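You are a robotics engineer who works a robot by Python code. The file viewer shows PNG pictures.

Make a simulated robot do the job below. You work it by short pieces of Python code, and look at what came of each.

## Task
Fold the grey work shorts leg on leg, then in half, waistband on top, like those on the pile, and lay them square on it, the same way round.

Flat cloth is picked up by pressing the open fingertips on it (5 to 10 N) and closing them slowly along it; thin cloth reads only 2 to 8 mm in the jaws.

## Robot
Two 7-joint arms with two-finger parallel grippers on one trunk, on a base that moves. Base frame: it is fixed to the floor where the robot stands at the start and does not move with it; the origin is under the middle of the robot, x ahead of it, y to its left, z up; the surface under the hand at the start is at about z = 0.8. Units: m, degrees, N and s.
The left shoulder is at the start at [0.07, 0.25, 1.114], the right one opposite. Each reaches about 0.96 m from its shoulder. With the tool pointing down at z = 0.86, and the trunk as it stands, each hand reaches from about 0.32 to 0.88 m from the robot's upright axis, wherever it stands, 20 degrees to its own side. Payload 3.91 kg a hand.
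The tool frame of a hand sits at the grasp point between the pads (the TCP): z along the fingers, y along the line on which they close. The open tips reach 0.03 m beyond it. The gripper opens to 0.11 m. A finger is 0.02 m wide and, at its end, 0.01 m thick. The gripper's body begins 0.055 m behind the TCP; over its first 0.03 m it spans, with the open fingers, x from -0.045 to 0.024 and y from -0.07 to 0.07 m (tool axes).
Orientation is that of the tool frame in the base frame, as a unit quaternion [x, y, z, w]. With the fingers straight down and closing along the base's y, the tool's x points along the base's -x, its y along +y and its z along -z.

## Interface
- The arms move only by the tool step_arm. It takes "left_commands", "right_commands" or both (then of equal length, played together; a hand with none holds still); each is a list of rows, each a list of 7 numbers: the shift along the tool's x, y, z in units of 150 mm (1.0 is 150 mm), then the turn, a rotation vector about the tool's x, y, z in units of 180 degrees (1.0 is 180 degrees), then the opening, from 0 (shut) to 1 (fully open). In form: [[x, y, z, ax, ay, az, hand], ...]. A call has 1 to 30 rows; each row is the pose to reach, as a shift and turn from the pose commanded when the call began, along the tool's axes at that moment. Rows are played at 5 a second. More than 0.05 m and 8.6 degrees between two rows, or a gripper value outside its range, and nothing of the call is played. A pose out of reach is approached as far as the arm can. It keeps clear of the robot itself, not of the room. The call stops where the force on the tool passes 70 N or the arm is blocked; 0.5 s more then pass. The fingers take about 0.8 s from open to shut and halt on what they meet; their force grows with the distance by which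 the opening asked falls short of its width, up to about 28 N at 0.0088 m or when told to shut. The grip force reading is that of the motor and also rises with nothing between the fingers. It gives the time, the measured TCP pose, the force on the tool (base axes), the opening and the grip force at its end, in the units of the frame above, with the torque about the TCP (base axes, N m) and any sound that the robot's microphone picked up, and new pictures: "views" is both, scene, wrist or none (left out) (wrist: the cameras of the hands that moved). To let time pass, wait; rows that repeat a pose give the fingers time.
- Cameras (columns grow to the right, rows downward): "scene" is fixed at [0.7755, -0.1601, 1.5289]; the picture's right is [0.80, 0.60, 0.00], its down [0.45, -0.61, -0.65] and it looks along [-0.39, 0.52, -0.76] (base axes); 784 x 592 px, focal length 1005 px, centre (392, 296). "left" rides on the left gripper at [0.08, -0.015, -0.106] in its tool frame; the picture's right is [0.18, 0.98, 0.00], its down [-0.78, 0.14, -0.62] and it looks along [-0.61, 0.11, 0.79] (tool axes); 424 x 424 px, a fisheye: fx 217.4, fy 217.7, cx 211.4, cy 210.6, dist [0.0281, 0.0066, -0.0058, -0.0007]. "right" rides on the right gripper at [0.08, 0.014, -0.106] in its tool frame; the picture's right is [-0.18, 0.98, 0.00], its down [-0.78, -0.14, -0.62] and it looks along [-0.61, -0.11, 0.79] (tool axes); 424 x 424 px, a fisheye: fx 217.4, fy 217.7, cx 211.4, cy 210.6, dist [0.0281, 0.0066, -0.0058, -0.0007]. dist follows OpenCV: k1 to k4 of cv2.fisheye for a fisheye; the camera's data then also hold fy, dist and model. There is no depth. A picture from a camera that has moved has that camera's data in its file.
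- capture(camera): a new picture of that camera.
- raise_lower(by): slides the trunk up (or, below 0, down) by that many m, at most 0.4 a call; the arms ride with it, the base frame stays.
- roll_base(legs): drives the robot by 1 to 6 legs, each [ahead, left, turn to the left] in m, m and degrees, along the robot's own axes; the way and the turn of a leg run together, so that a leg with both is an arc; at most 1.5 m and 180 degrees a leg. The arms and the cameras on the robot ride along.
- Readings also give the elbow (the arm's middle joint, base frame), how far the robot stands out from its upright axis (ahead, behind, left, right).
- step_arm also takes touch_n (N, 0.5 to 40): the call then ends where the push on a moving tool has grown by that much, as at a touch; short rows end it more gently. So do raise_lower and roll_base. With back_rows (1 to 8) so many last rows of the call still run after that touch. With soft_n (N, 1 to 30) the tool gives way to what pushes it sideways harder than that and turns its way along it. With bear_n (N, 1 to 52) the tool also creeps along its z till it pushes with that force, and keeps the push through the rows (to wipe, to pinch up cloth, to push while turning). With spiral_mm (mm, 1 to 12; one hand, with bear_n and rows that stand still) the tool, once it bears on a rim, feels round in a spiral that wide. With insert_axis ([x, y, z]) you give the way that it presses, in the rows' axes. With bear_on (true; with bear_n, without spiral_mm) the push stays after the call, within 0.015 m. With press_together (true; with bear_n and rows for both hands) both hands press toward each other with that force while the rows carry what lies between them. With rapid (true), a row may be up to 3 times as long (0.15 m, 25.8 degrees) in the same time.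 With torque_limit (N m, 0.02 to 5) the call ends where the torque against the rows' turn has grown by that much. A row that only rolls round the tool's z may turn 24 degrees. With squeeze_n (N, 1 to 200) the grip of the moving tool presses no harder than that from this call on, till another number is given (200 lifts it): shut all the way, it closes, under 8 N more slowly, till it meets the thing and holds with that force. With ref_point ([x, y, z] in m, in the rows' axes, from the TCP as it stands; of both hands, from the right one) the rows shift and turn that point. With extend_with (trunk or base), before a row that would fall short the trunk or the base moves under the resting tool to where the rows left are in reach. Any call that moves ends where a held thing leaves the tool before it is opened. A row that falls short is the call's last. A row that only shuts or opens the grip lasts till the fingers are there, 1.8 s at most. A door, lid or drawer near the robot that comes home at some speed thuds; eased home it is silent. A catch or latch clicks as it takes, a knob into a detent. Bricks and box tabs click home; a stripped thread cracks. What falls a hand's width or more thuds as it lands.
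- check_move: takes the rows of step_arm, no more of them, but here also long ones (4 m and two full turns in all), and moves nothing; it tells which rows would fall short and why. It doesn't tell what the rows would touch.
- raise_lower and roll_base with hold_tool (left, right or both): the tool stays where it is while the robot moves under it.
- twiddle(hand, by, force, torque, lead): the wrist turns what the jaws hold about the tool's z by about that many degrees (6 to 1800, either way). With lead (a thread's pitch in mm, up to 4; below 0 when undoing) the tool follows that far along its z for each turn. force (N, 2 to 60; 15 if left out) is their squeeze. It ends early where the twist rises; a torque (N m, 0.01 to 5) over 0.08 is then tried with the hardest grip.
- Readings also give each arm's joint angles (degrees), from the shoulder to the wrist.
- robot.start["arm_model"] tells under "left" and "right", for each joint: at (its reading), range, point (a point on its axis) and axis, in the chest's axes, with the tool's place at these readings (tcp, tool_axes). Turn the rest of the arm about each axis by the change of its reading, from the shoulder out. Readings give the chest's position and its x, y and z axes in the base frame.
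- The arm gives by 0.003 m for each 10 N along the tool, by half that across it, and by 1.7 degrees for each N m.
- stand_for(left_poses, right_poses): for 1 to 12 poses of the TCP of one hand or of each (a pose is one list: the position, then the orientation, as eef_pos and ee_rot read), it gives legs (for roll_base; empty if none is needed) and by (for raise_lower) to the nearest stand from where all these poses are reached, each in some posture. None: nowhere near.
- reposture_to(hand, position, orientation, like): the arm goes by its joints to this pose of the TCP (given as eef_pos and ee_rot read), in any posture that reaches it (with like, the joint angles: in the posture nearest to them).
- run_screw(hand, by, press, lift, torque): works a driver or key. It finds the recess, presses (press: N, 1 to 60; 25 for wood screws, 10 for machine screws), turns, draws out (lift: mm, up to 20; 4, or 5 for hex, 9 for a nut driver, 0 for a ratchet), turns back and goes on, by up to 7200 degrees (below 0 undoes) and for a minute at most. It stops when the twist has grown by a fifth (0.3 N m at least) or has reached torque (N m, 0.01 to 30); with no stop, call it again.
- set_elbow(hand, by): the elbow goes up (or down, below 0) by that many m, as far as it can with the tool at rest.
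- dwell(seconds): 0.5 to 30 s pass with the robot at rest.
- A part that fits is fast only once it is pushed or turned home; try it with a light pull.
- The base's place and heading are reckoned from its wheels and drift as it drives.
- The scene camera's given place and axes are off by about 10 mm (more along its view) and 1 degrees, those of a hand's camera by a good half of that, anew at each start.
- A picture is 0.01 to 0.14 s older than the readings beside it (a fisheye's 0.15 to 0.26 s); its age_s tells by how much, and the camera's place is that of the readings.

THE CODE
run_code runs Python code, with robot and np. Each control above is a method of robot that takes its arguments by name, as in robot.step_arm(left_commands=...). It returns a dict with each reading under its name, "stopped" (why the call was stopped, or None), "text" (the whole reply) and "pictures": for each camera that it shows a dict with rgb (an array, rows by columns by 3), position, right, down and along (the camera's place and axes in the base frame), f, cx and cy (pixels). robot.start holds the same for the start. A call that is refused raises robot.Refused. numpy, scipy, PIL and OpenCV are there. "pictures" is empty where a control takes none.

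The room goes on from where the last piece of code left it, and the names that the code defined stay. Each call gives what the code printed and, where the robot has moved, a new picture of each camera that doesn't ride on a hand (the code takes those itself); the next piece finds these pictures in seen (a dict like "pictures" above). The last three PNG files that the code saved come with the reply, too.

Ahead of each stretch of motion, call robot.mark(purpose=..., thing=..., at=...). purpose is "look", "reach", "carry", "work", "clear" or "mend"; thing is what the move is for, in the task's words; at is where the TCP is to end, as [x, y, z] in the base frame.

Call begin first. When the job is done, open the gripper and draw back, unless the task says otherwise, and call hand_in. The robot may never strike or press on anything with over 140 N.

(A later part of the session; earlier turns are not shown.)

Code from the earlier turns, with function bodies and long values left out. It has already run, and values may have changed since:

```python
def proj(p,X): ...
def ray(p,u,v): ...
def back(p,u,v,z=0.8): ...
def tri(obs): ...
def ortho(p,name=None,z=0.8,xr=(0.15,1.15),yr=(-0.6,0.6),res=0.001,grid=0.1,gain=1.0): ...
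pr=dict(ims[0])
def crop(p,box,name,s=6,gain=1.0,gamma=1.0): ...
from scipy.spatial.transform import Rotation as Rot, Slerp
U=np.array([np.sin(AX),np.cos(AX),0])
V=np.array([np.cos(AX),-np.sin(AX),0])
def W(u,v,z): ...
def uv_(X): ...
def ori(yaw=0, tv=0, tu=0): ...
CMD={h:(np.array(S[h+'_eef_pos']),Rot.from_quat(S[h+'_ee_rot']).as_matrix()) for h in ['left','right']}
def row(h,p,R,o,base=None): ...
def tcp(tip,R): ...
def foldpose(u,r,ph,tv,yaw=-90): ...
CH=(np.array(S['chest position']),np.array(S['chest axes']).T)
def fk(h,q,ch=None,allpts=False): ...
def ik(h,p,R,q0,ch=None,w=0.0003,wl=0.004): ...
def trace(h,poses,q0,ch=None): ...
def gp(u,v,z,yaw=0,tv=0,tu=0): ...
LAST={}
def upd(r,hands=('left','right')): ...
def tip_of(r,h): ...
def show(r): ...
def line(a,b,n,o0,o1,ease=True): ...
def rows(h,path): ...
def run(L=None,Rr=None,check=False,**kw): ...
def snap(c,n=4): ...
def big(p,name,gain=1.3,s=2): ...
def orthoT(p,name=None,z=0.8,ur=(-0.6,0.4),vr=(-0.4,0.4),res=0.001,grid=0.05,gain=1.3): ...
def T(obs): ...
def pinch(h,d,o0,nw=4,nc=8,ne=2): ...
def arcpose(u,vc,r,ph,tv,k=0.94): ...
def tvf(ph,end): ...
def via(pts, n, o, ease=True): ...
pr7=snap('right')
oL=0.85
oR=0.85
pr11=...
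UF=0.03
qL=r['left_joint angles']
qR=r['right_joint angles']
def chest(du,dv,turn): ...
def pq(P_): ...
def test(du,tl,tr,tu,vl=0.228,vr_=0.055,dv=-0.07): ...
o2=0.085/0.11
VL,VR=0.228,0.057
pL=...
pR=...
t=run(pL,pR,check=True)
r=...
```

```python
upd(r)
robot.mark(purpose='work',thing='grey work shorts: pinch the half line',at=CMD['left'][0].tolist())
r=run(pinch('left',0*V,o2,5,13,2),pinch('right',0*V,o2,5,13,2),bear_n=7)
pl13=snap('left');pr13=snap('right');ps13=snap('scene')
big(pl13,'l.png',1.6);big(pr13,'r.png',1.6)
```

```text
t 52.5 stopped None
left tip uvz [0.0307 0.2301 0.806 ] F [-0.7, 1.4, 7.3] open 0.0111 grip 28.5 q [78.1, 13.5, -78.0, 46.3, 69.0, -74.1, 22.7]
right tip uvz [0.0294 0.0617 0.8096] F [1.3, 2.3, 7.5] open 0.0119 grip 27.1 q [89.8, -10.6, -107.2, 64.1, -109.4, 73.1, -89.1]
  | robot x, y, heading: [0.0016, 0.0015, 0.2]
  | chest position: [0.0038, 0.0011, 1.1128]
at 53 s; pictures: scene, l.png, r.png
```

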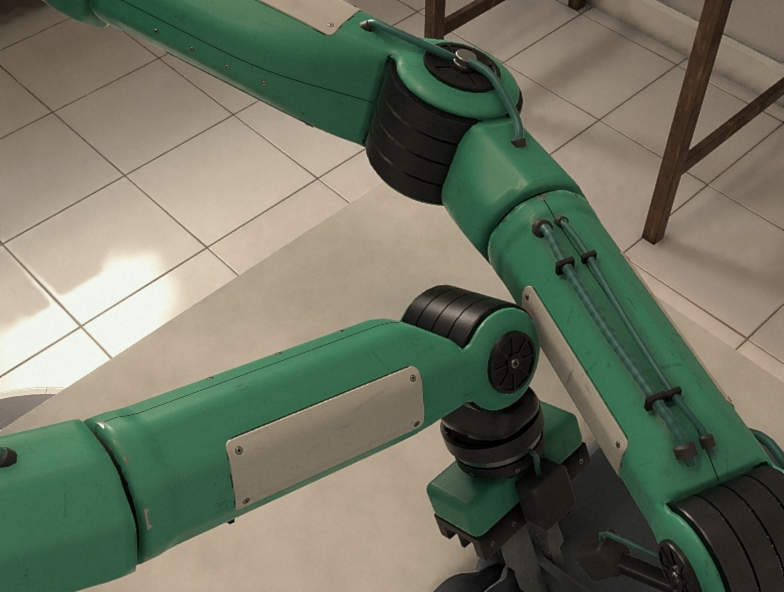

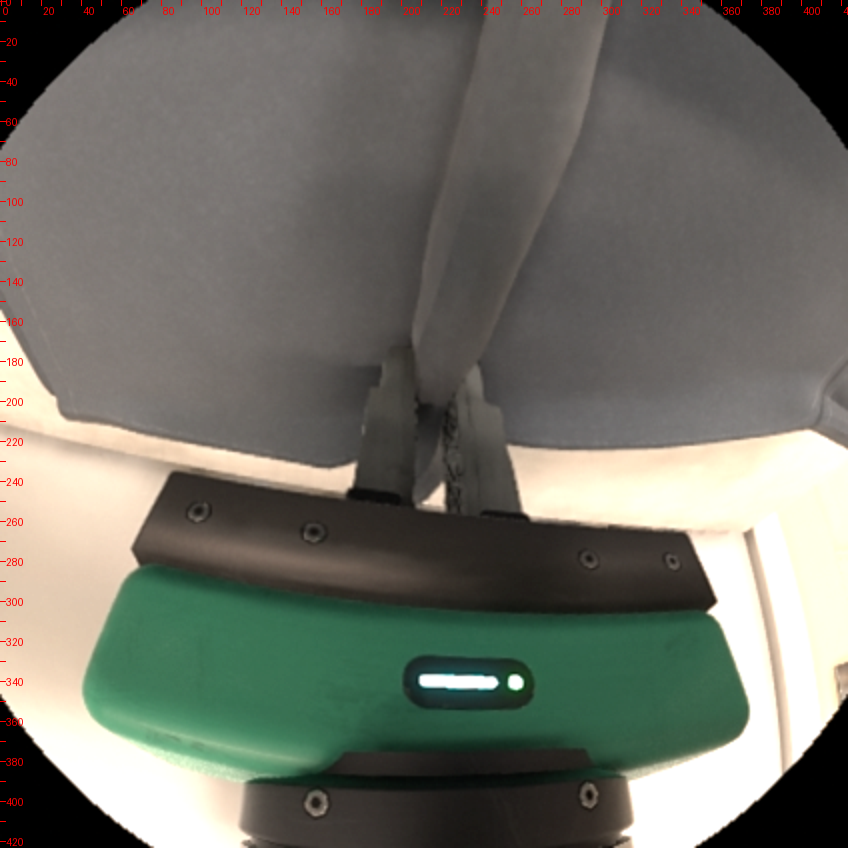

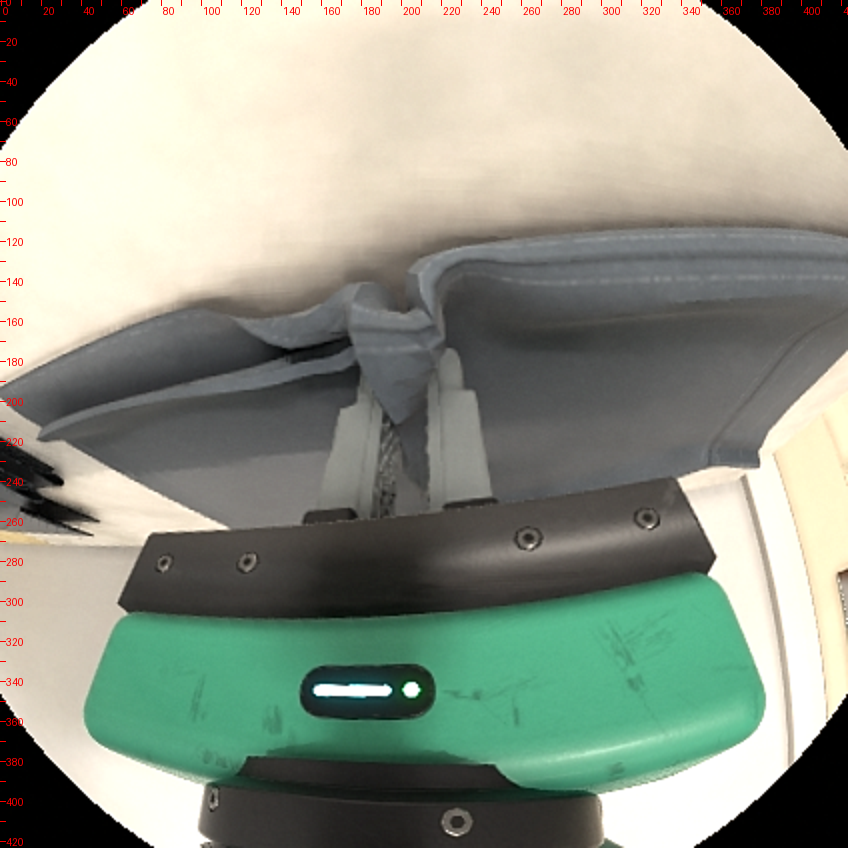

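```python
upd(r)
vl0,vr0=0.230,0.0615
def both(pts,n,o=0.0,ease=True,dz=0.003):
    # pts: (u, dv, z, tu) for the pair of hands
    return (via([(u,vl0+dv,z,0,15,tu) for u,dv,z,tu in pts],n,o,ease),via([(u,vr0+dv,z+dz,0,25,tu) for u,dv,z,tu in pts],n,o,ease))
pL,pR=both([(0.03,0,0.807,0),(0.03,0,0.89,0),(0.03,-0.004,0.965,0),(0.03,-0.03,1.02,0),(0.03,-0.07,1.035,0)],18)
t=run(pL,pR,check=True)
if 'every row' in t:
    robot.mark(purpose='work',thing='grey work shorts: fold in half',at=pL[-1][0].tolist())
    r=run(pL,pR)
    pl14=snap('left');pr14=snap('right');ps14=snap('scene')
    big(pl14,'l.png',1.6);big(pr14,'r.png',1.6)
```

```text
right hand would fall short: row 2, 3, 4, 5, 6, 7, 8, 9, 10 (row 2: the arm would meet the other arm; short by 0.009 m and 0.0 degrees; another posture of the arm reaches the last pose; with extend_with the robot looks for a place from which the rows are in reach)
at 53 s; pictures: scene
```

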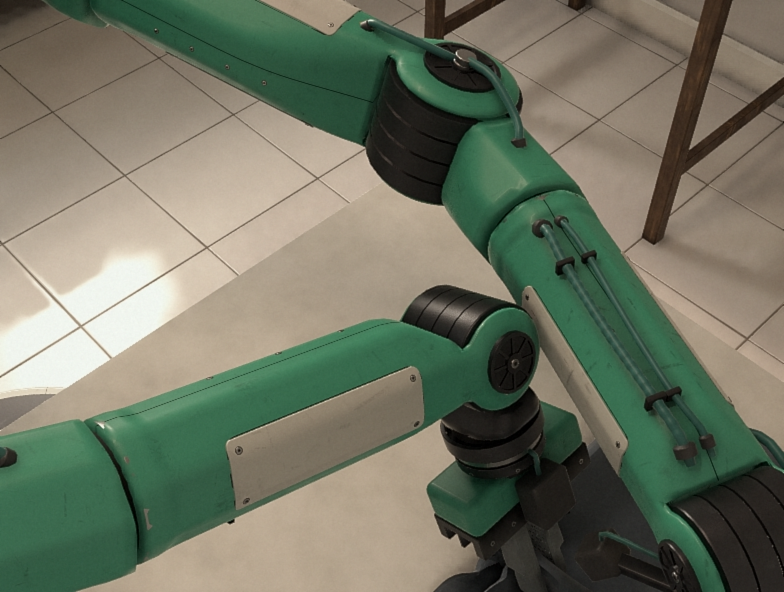

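```python
def both(pts,n,o=0.0,ease=True,dz=0.003):
    # pts: (u, dv, z, tu_left, tu_right, tv_right)
    return (via([(u,vl0+dv,z,0,15,a) for u,dv,z,a,b,c in pts],n,o,ease),via([(u,vr0+dv,z+dz,0,c,b) for u,dv,z,a,b,c in pts],n,o,ease))
for b,c in [(6,25),(6,28),(10,28)]:
    pL,pR=both([(0.03,0,0.807,0,0,25),(0.03,0,0.89,0,b,c),(0.03,-0.004,0.965,0,b,c),(0.03,-0.03,1.02,0,b,c),(0.03,-0.07,1.035,0,b,c)],18)
    t=run(pL,pR,check=True)
    if 'every row' in t: break
print(b,c)
if 'every row' in t:
    robot.mark(purpose='work',thing='grey work shorts: fold in half',at=pL[-1][0].tolist())
    r=run(pL,pR)
    pl14=snap('left');pr14=snap('right');ps14=snap('scene')
    big(pl14,'l.png',1.6);big(pr14,'r.png',1.6)
```

```text
every row is in reach
6 25
t 56.7 stopped None
left tip uvz [0.0309 0.1628 1.0309] F [-0.7, 0.1, -1.3] open 0.0097 grip 25.1 q [92.3, 22.5, -72.0, 66.4, 76.4, -95.8, 32.0]
right tip uvz [ 0.0314 -0.006   1.0338] F [1.0, 0.8, -1.9] open 0.0086 grip 26.1 q [107.7, -5.7, -92.6, 77.9, -96.7, 85.8, -84.8]
  | robot x, y, heading: [0.0016, 0.0015, 0.2]
  | chest position: [0.0058, 0.001, 1.1137]
at 59 s; pictures: scene, l.png, r.png
```

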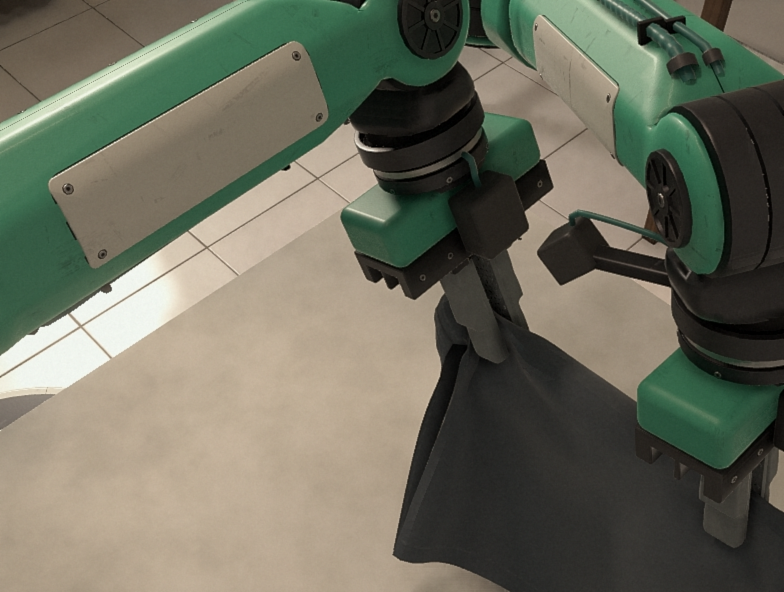

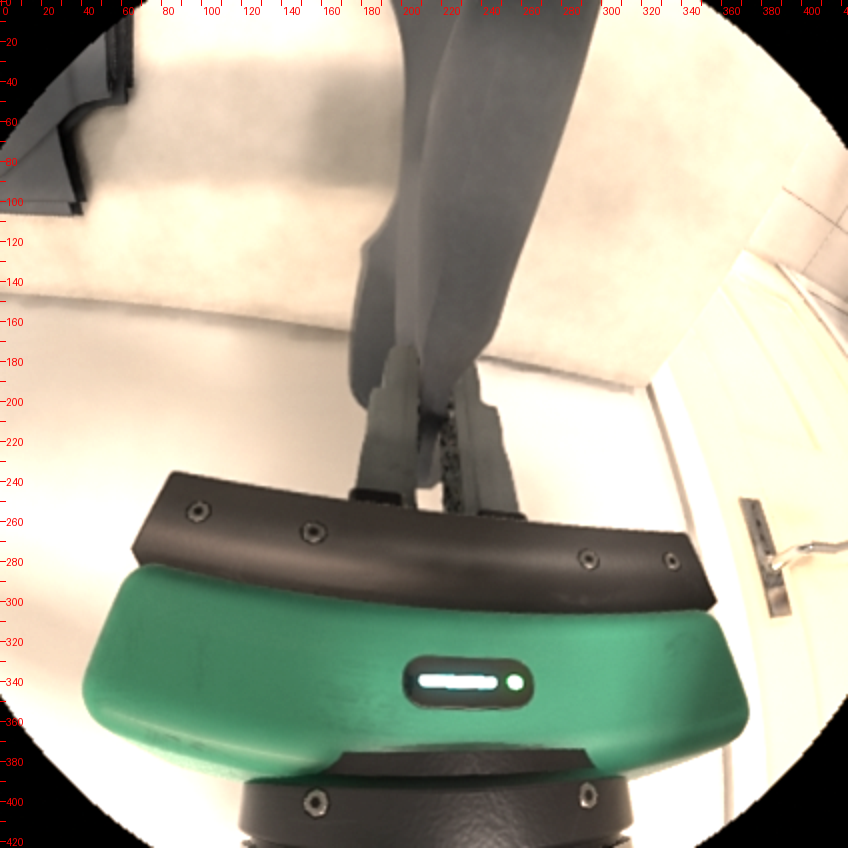

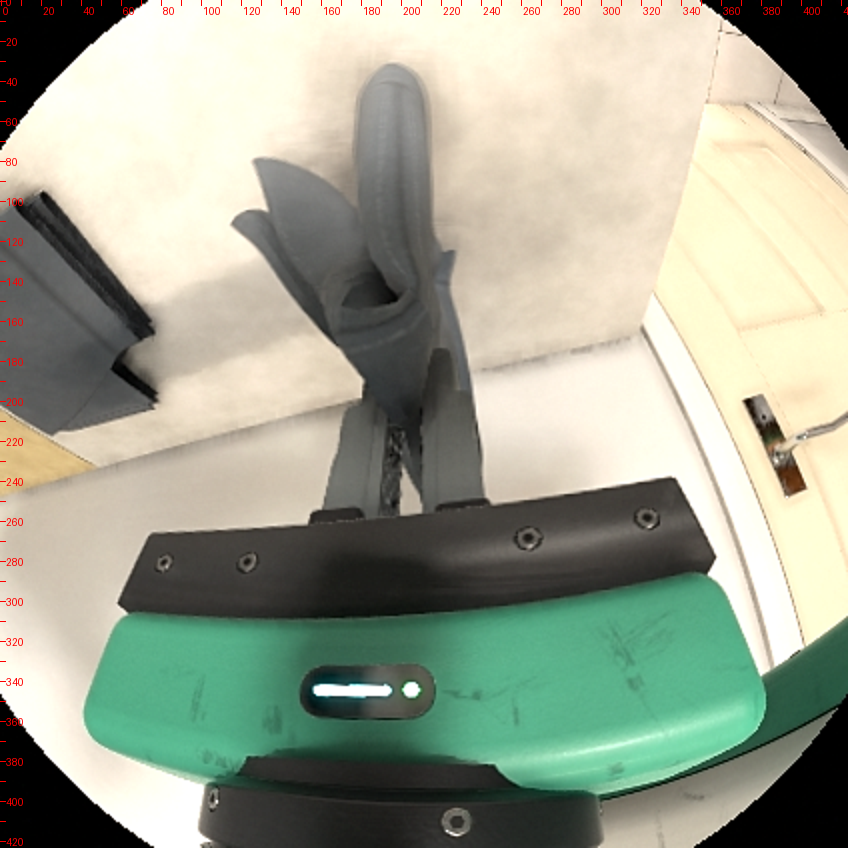

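```python
crop(ps14,(360,260,784,592),'c1.png',s=3,gain=2.6)
crop(pr14,(90,10,270,240),'c2.png',s=5,gain=1.7)
print(T([(ps14,394,555),(pr14,116,111)]),T([(ps14,394,555),(pr14,127,79)]))
for z in (0.81,0.82,0.83,0.85): print(z,uv_(back(pr14,196,32,z)),uv_(back(pr14,227,125,z)),uv_(back(pr14,127,79,z)))
print('pile corners',T([(pr7,94.5,14.5),(pr11,57,57)]),T([(pr,192.5,116.5),(pr11,57,57)]))
```

```text
(array([-0.0604, -0.0087,  0.8961]), array([0.0013, 0.0013])) (array([-0.0446, -0.0244,  0.8507]), array([0.0008, 0.0008]))
0.81 [ 0.0556 -0.0471  0.81  ] [0.076  0.1341 0.81  ] [-0.0573 -0.0084  0.81  ]
0.82 [ 0.055 -0.05   0.82 ] [0.0747 0.1255 0.82  ] [-0.0543 -0.0124  0.82  ]
0.83 [ 0.0544 -0.0528  0.83  ] [0.0735 0.1169 0.83  ] [-0.0514 -0.0165  0.83  ]
0.85 [ 0.0532 -0.0585  0.85  ] [0.0709 0.0997 0.85  ] [-0.0454 -0.0246  0.85  ]
pile corners (array([-0.2523, -0.0777,  0.8109]), array([0.0002, 0.0002])) (array([-0.2477, -0.0767,  0.8177]), array([0.0001, 0.0001]))
at 59 s; pictures: c1.png, c2.png
```

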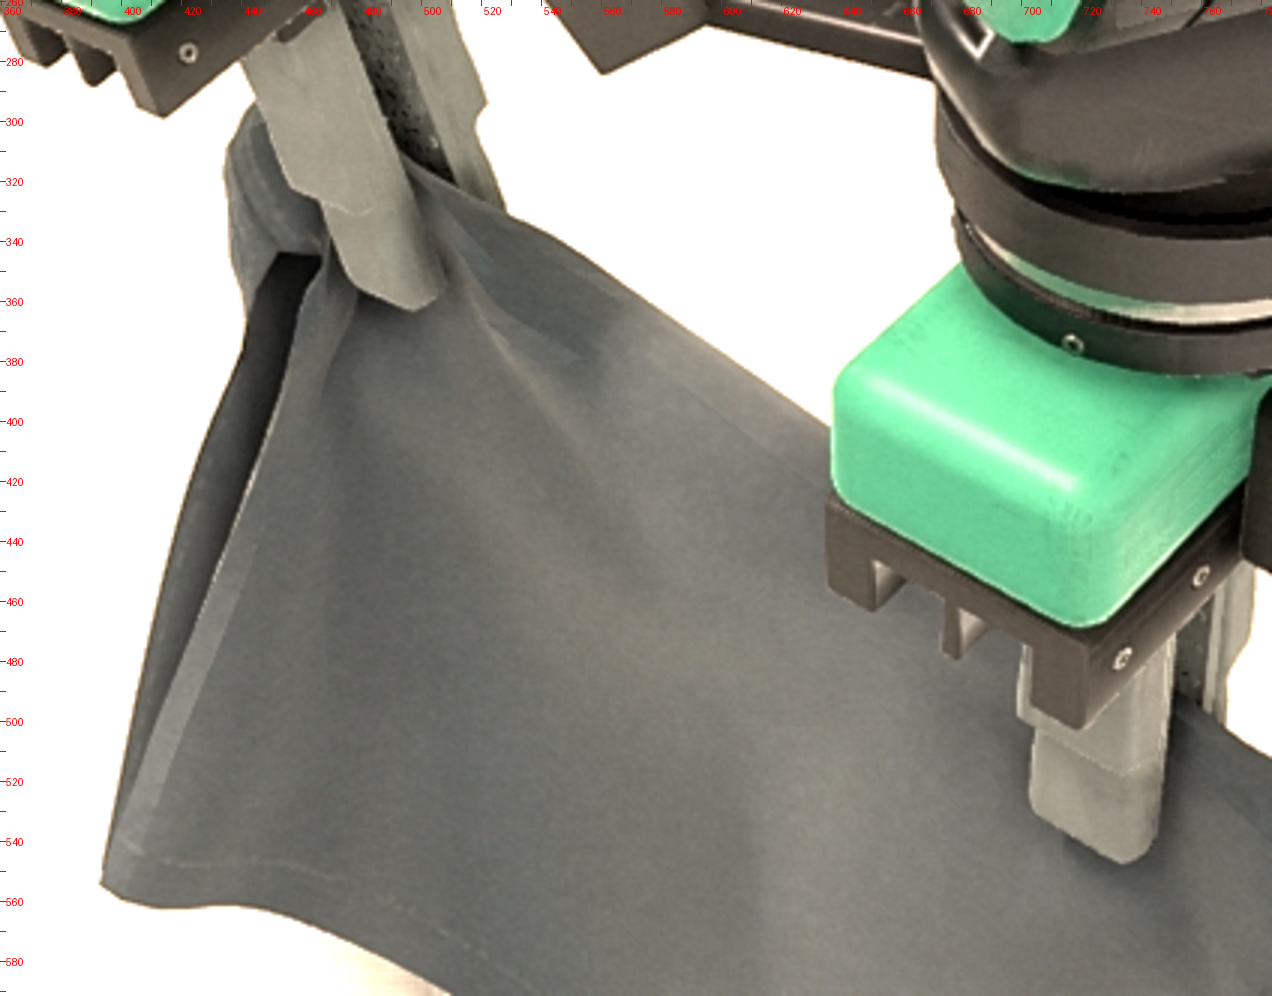

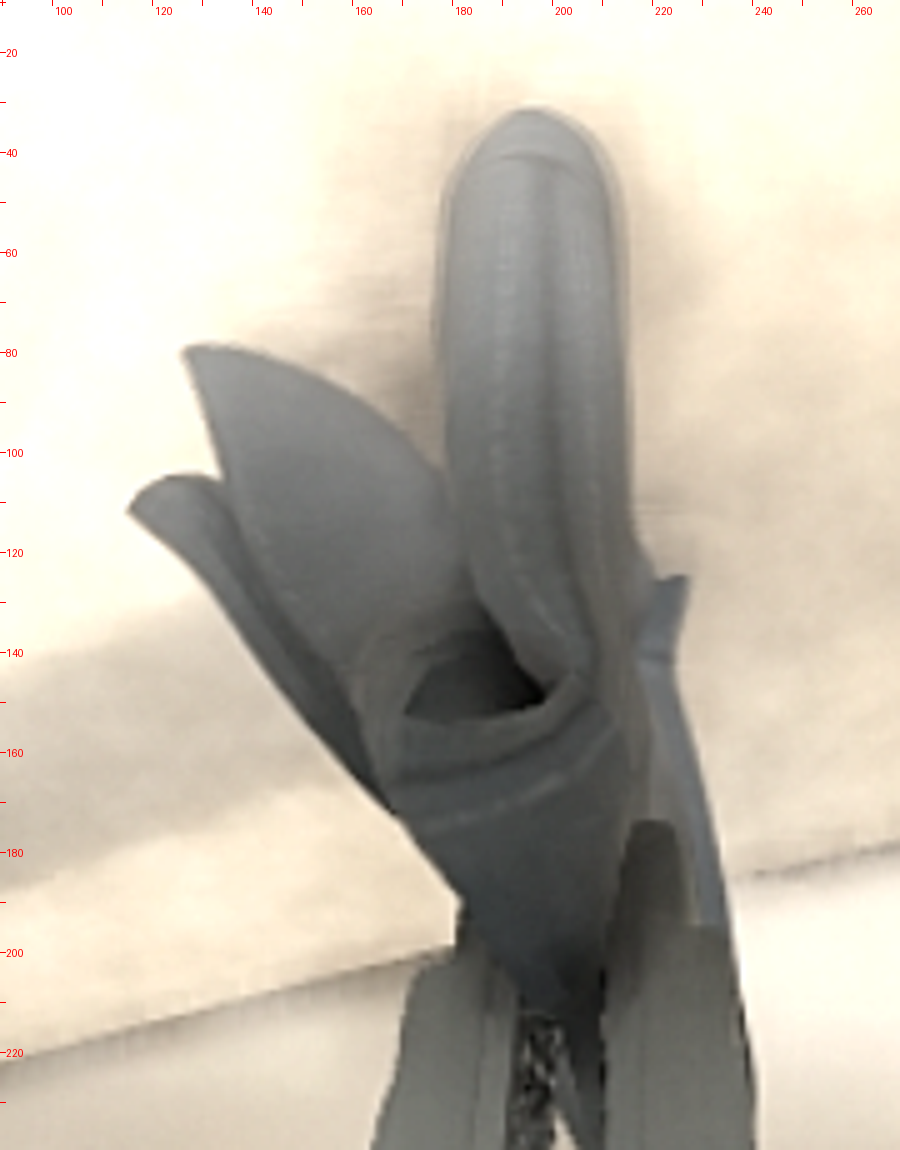

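```python
upd(r)
pL,pR=both([(0.031,-0.0675,1.031,0,6,25),(0.0,-0.074,1.005,5,9,25),(-0.035,-0.077,0.978,10,13,25),(-0.075,-0.078,0.962,15,17,25)],10)
dU=0.29
fin=both([(-0.075,-0.078,0.962,15,17,25),(-0.42+dU,-0.078,0.91,27,27,25),(-0.478+dU,-0.078,0.85,36,36,25),(-0.52+dU,-0.078,0.89,36,36,25)],9)
t=run(pL+fin[0],pR+fin[1],check=True)
if 'every row' in t:
    robot.mark(purpose='carry',thing='grey work shorts to the pile',at=gp(-0.478,vl0-0.078,0.85,0,15,36)[0].tolist())
    r=run(pL,pR)
    pl15=snap('left');pr15=snap('right');ps15=snap('scene')
    big(pl15,'l.png',1.4);big(pr15,'r.png',1.4)
```

```text
every row is in reach
t 61.7 stopped None
left tip uvz [-0.0758  0.1518  0.9619] F [-0.8, -0.1, -0.9] open 0.0084 grip 21.2 q [90.5, 10.6, -81.9, 69.5, 65.7, -98.2, 43.9]
right tip uvz [-0.0759 -0.0163  0.9643] F [1.4, 0.5, -1.6] open 0.0086 grip 26.6 q [101.4, 15.3, -95.7, 106.3, -109.3, 73.9, -70.6]
  | robot x, y, heading: [0.0016, 0.0015, 0.2]
  | chest position: [0.0054, -0.0001, 1.1141]
at 62 s; pictures: scene, l.png, r.png
```

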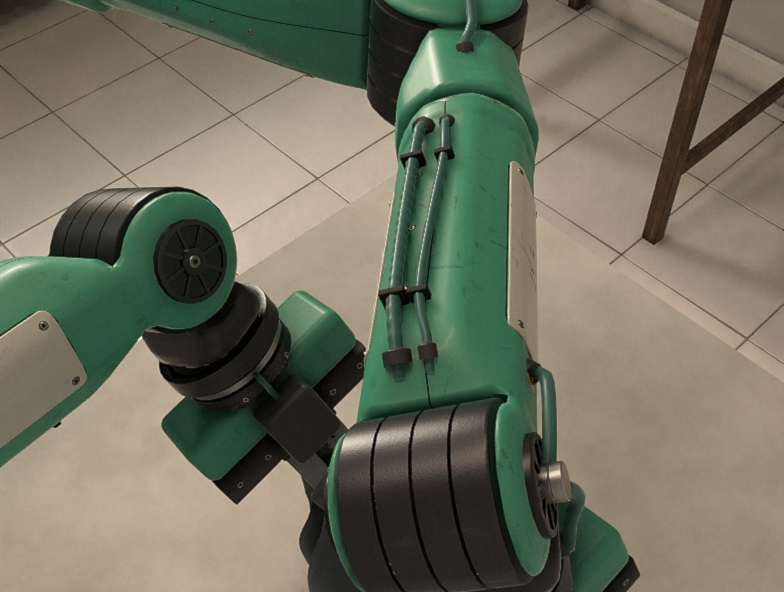

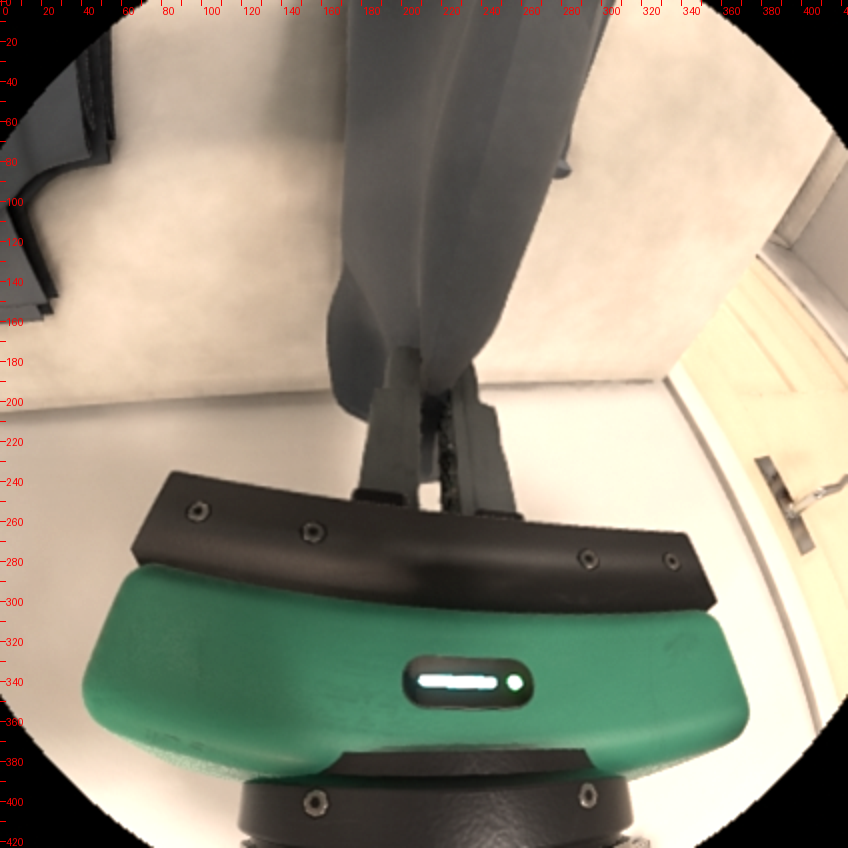

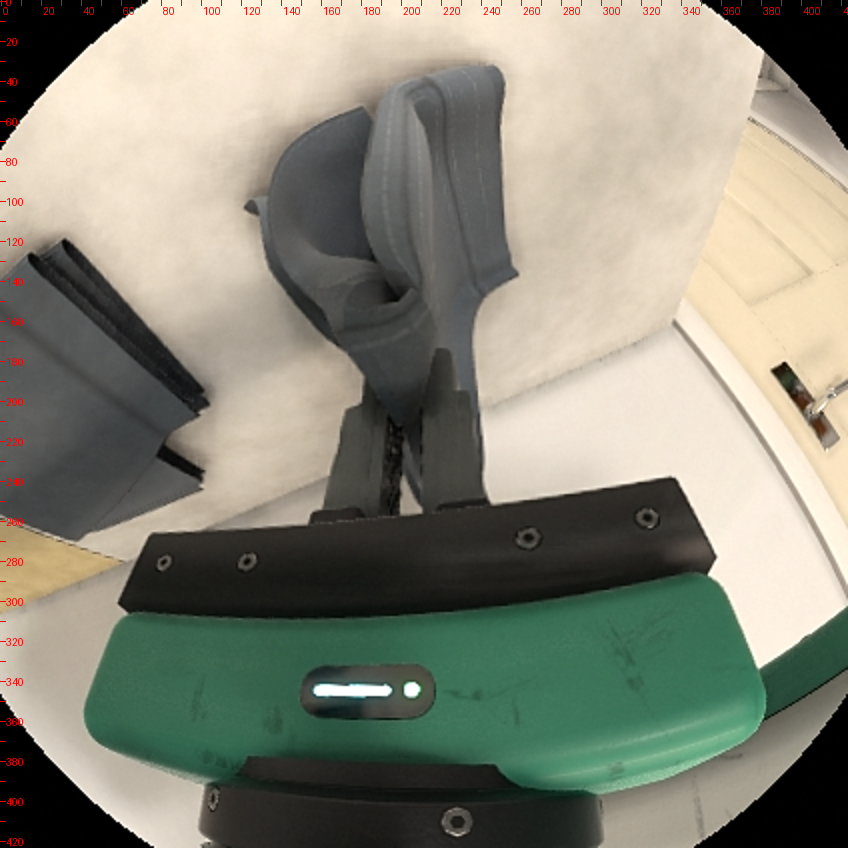

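```python
crop(pr15,(90,10,280,240),'c1.png',s=5,gain=1.7)
hd=np.radians(0.2);d=-dU*U
leg=[float(d[0]*np.cos(hd)+d[1]*np.sin(hd)),float(-d[0]*np.sin(hd)+d[1]*np.cos(hd)),0.0]
robot.mark(purpose='carry',thing='grey work shorts to the pile',at=(CMD['left'][0]+d).tolist())
r=robot.roll_base(legs=[leg]);show(r);upd(r)
pl16=snap('left');pr16=snap('right');ps16=snap('scene')
big(pl16,'l.png',1.5);big(pr16,'r.png',1.5)
```

```text
t 67.8 stopped stopped in leg 1: the robot was blocked (the scanner: something stands in the base's way); the commanded pose is now the measured one
left tip uvz [-0.2287  0.1508  0.9617] F [-0.9, 0.3, -0.9] open 0.0084 grip 21.7 q [90.5, 10.6, -81.9, 69.5, 65.7, -98.2, 43.9]
right tip uvz [-0.2283 -0.0175  0.9641] F [1.5, 0.6, -1.6] open 0.0086 grip 25.9 q [101.4, 15.2, -95.7, 106.3, -109.3, 73.9, -70.6]
  | robot x, y, heading: [-0.0242, -0.1459, -0.3]
  | chest position: [-0.0217, -0.1492, 1.1142]
at 68 s; pictures: scene, c1.png, l.png, r.png
```

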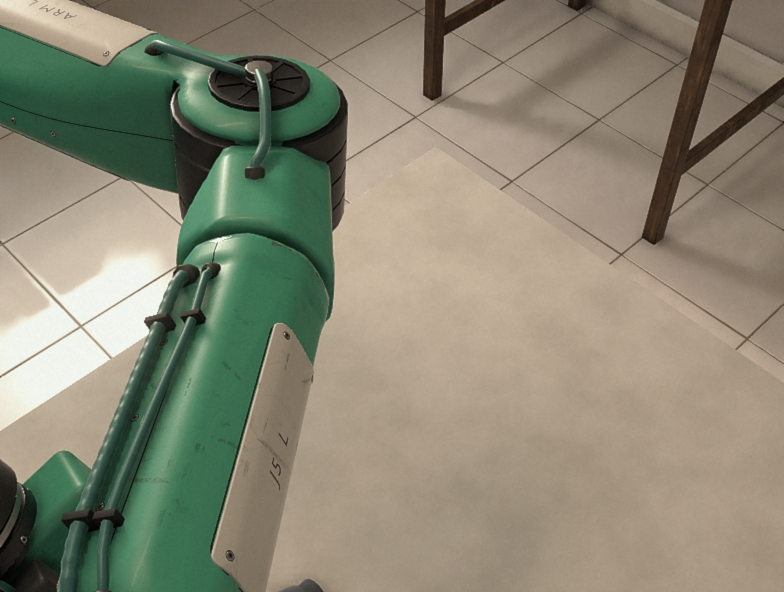

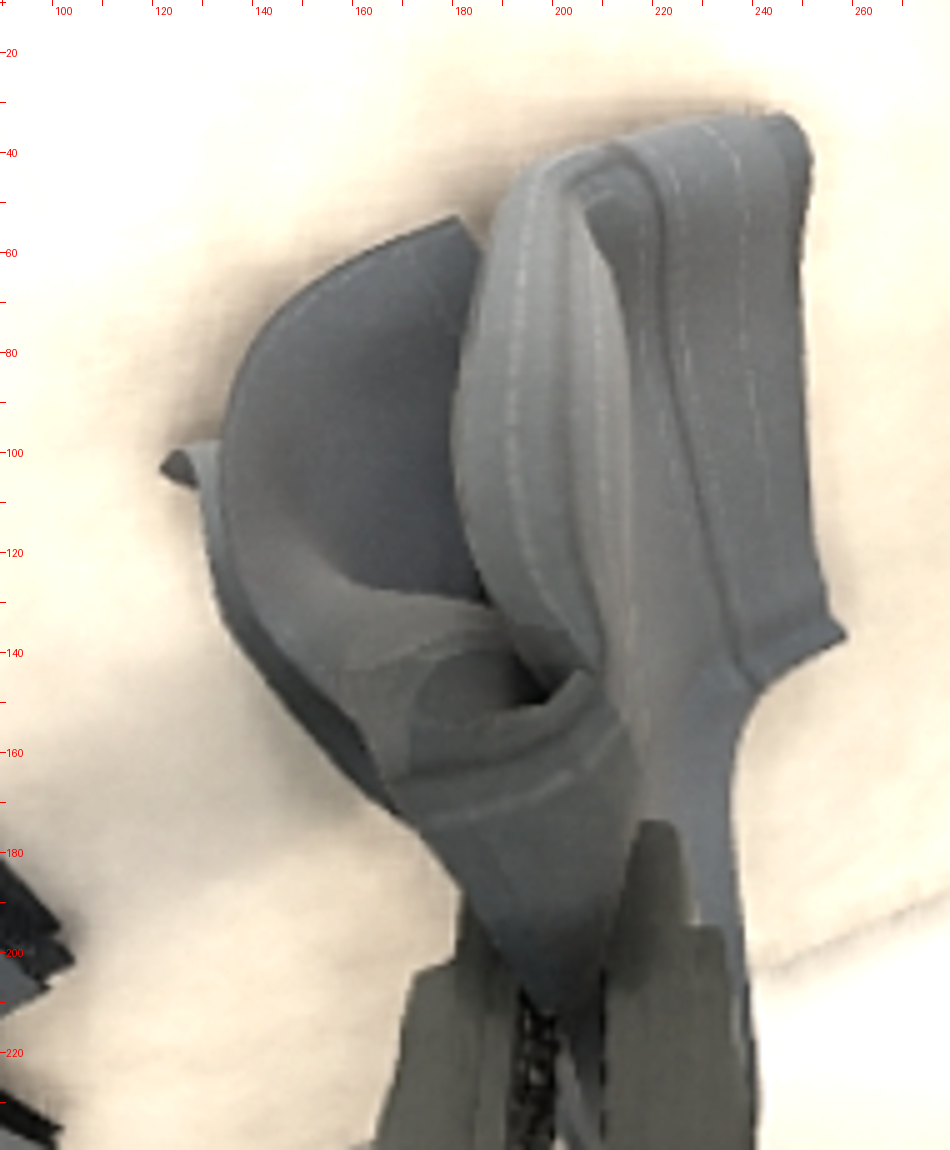

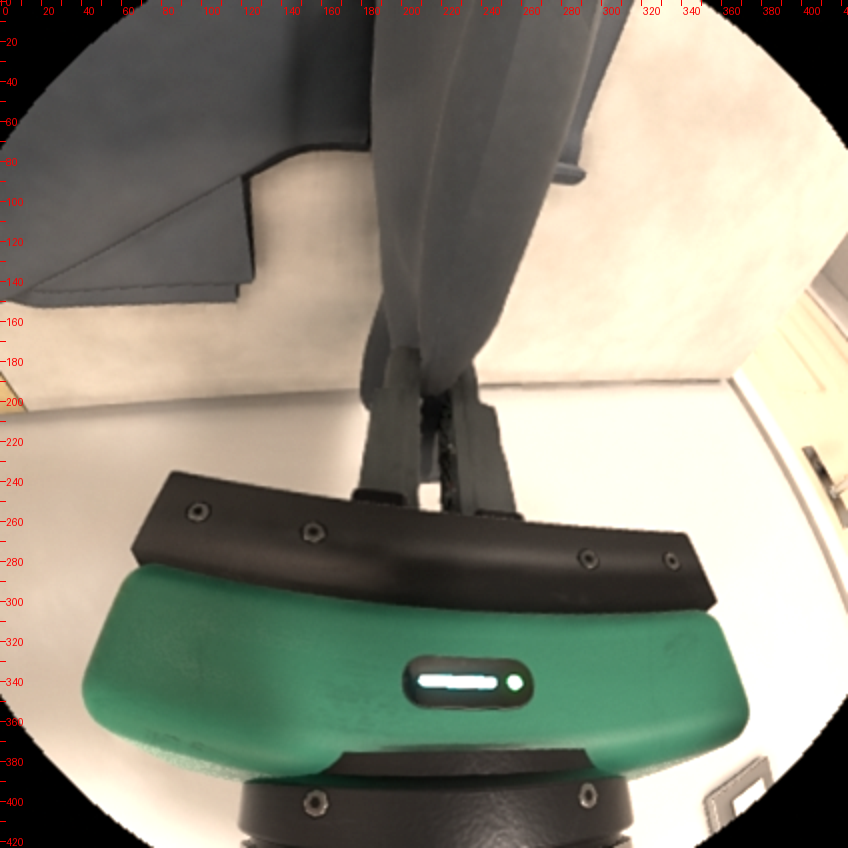

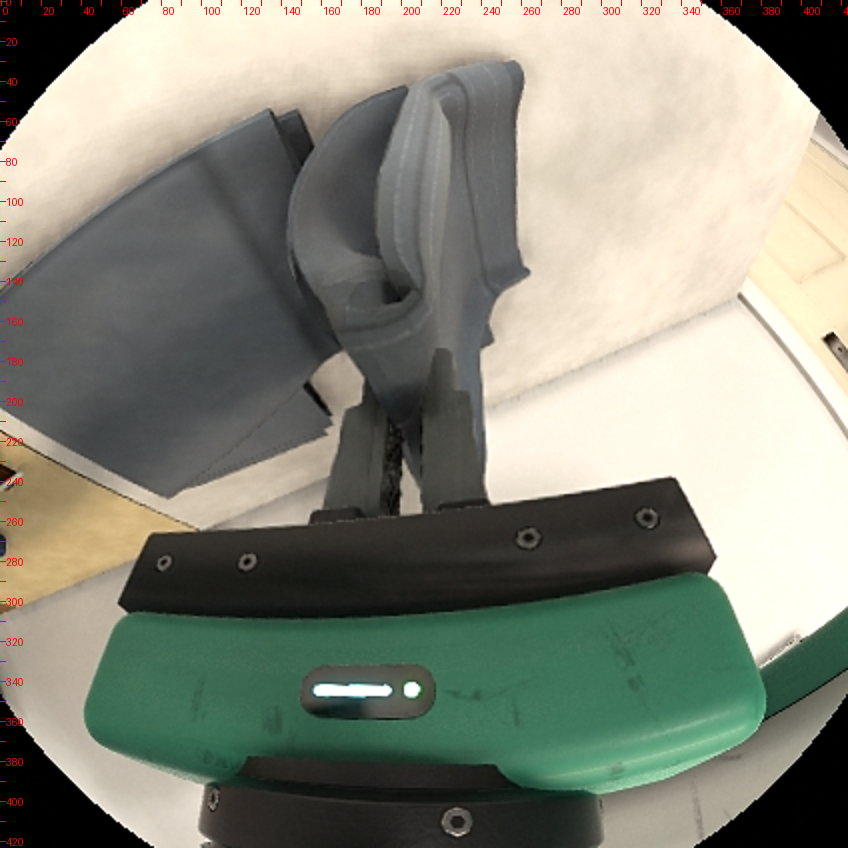

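```python
r=LAST['r'];print(r['text'])
B=np.array([*r['robot x, y, heading'][:2],0.0])
def virt(path,th,d=np.zeros(3)):
    Rz=Rot.from_euler('z',-np.radians(th)).as_matrix()
    return [(B+Rz@(p-B-d),Rz@R,o) for p,R,o in path]
lay=[(-0.2285,-0.079,0.962,15,17,25),(-0.33,-0.079,0.955,20,21,25),(-0.41,-0.079,0.91,28,28,25),(-0.478,-0.079,0.85,35,35,25),(-0.52,-0.079,0.89,35,35,25)]
fL,fR=both(lay,12,ease=False)
fL=[(*CMD['left'],0.0)]+fL;fR=[(*CMD['right'],0.0)]+fR
for th in (0,-12,-16,-20,-25):
    print('--- turn',th);run(virt(fL,th),virt(fR,th),check=True)
print('wall L',[uv_(back(pl16,*uv,0.8)).round(3) for uv in [(14,205),(100,199),(300,191),(365,189)]])
print('wall L before',[uv_(back(pl15,*uv,0.8)).round(3) for uv in [(14,204.5),(100,199),(300,191),(332,190)]])
print('pile near-left',uv_(back(pr16,135,54,0.83)).round(3),'before',uv_(back(pr15,16,126,0.83)).round(3))
print('pile far-right',uv_(back(pr16,84,249,0.83)).round(3),'before',uv_(back(pr15,39,269.5,0.83)).round(3))
orthoT(pr16,'c1.png',z=0.83,ur=(-0.65,0.0),vr=(-0.15,0.37),res=0.0006,gain=1.7)
orthoT(pl16,'c2.png',z=0.83,ur=(-0.65,0.0),vr=(-0.15,0.37),res=0.0006,gain=1.7)
```

```text
time_s: 67.8
left_eef_pos: [0.7106, -0.1102, 0.9896]
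left_ee_rot: [0.101, 0.977, 0.12, 0.142]
left_ft_force: [-0.9, 0.3, -0.9]
left_wrist_torque: [-0.02, -0.02, 0.0]
left_opening: 0.0084
left_grip_force: 21.7
left_joint angles: [90.5, 10.6, -81.9, 69.5, 65.7, -98.2, 43.9]
left_elbow: [0.44, 0.154, 1.1211]
right_eef_pos: [0.54, -0.0808, 0.99]
right_ee_rot: [0.116, 0.959, 0.129, 0.226]
right_ft_force: [1.5, 0.6, -1.6]
right_wrist_torque: [-0.06, 0.04, -0.01]
right_opening: 0.0086
right_grip_force: 25.9
right_joint angles: [101.4, 15.2, -95.7, 106.3, -109.3, 73.9, -70.6]
right_elbow: [0.4259, -0.486, 1.19]
trunk travel left (down, up): [-0.549, 0.391]
robot x, y, heading: [-0.0242, -0.1459, -0.3]
stands out: [0.76, 0.29, 0.38, 0.4]
chest position: [-0.0217, -0.1492, 1.1142]
chest axes: [[1.0, -0.0019, -0.0049], [0.0019, 1.0, -0.0001], [0.0049, 0.0001, 1.0]]
stops so far: 1
stopped in leg 1: the robot was blocked (the scanner: something stands in the base's way); the commanded pose is now the measured one
--- turn 0
left hand would fall short: row 8, 9, 10, 11, 12, 13 (row 8: joint 2 at its end (1 is at the shoulder); short by 0.022 m and 2.0 degrees; no clear posture reaches the last pose from here; it does with the base 0.0 m ahead and -0.2 to the left and the trunk moved by -0.15; with extend_with the robot looks for a place from which the rows are in reach)
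--- turn -12
left hand would fall short: row 12, 13 (row 12: joint 2 at its end (1 is at the shoulder); short by 0.006 m and 0.0 degrees; no clear posture reaches the last pose from here; it does with the base 0.0 m ahead and -0.1 to the left and the trunk moved by -0.15; it does with the tool turned by [1.0, -25.0, -17.0] degrees about the base axes; with extend_with the robot looks for a place from which the rows are in reach)
--- turn -16
every row is in reach
--- turn -20
every row is in reach
--- turn -25
every row is in reach
wall L [array([-0.558,  0.345,  0.8  ]), array([-0.37 ,  0.351,  0.8  ]), array([0.066, 0.363, 0.8  ]), array([0.338, 0.364, 0.8  ])]
wall L before [array([-0.404,  0.346,  0.8  ]), array([-0.217,  0.353,  0.8  ]), array([0.219, 0.364, 0.8  ]), array([0.333, 0.364, 0.8  ])]
pile near-left [-0.244 -0.081  0.83 ] before [-0.238 -0.08   0.83 ]
pile far-right [-0.506  0.199  0.83 ] before [-0.5    0.197  0.83 ]
at 68 s; pictures: scene, c1.png, c2.png
```

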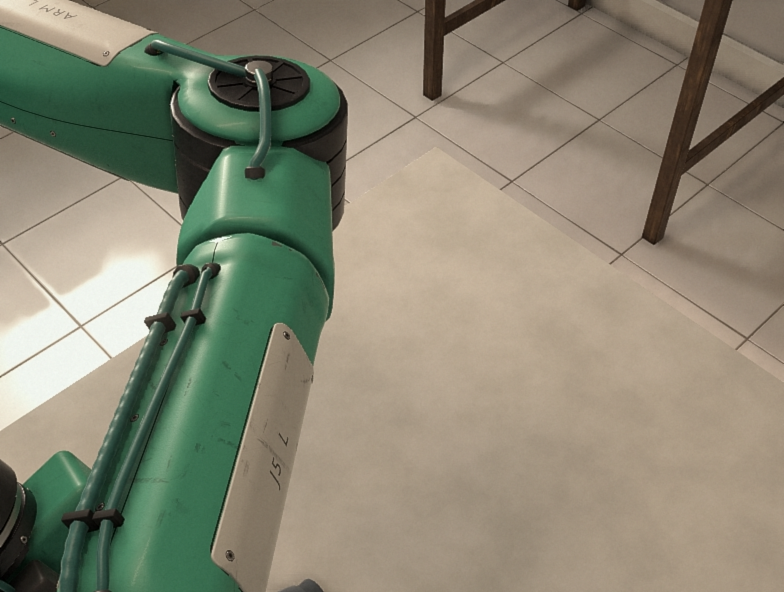

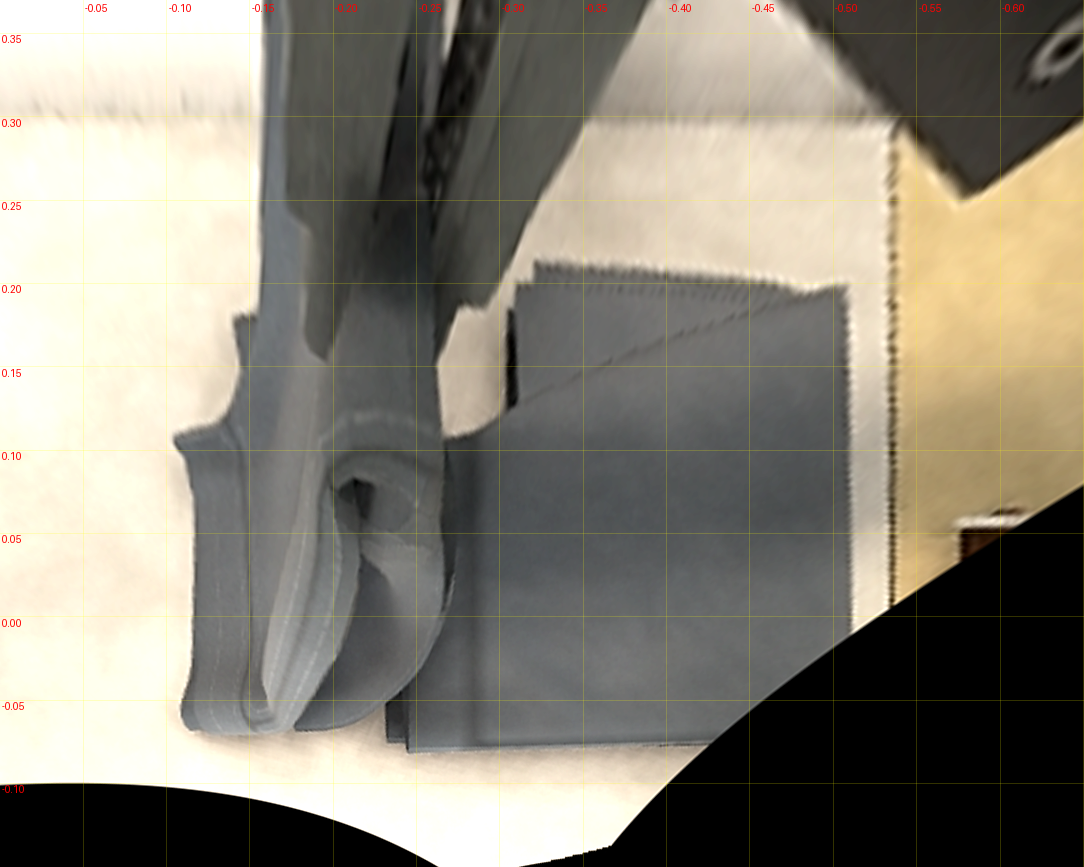

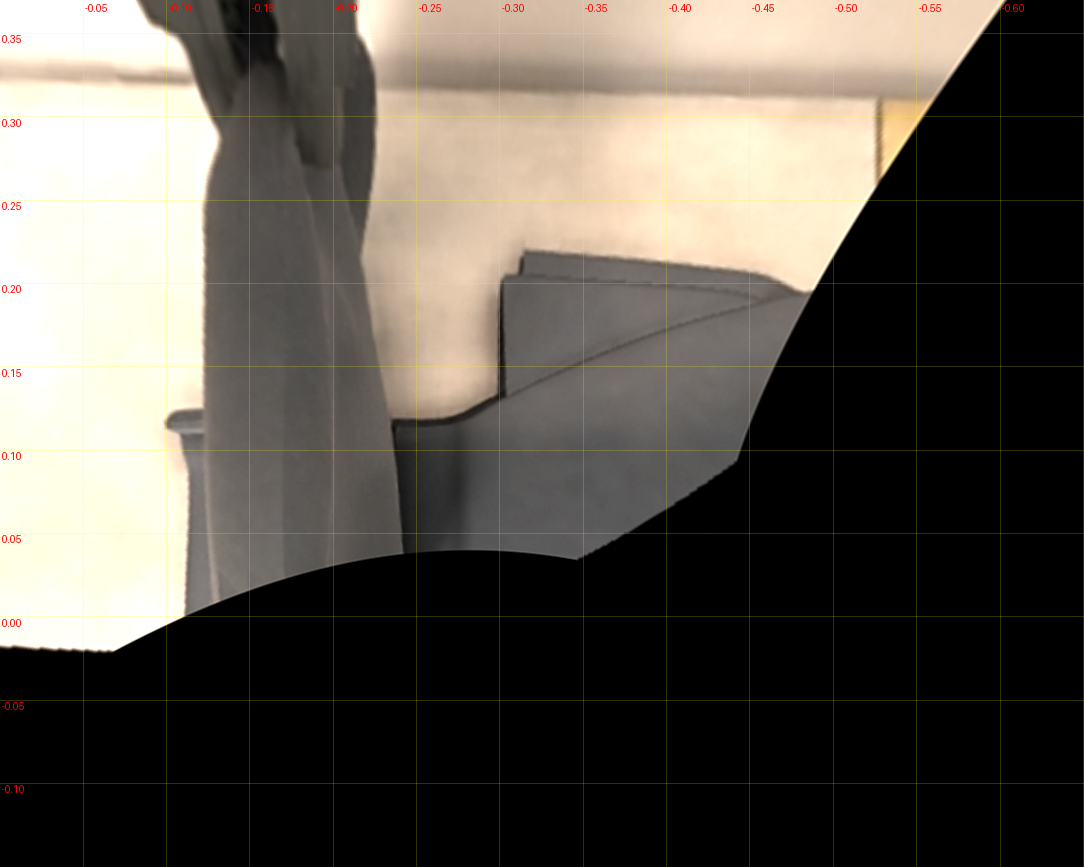

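```python
robot.mark(purpose='carry',thing='grey work shorts to the pile',at=CMD['left'][0].tolist())
r=robot.roll_base(legs=[[0.0,0.0,-18.0]],hold_tool='both');show(r);upd(r)
pl17=snap('left');pr17=snap('right');ps17=snap('scene')
big(pl17,'l.png',1.5);big(pr17,'r.png',1.5)
orthoT(pr17,'c1.png',z=0.83,ur=(-0.65,0.0),vr=(-0.15,0.37),res=0.0006,gain=1.7)
```

```text
t 71.3 stopped None
left tip uvz [-0.2318  0.1519  0.9616] F [-1.3, 0.4, -1.3] open 0.0084 grip 21.3 q [88.8, 38.2, -80.0, 89.4, 67.4, -103.4, 53.0]
right tip uvz [-0.2305 -0.0163  0.964 ] F [2.0, -0.2, -1.3] open 0.0086 grip 26.4 q [99.8, -5.6, -93.0, 91.1, -106.6, 69.8, -82.2]
  | robot x, y, heading: [-0.0273, -0.15, -18.3]
  | chest position: [-0.0218, -0.1491, 1.1137]
at 71 s; pictures: scene, l.png, r.png, c1.png
```

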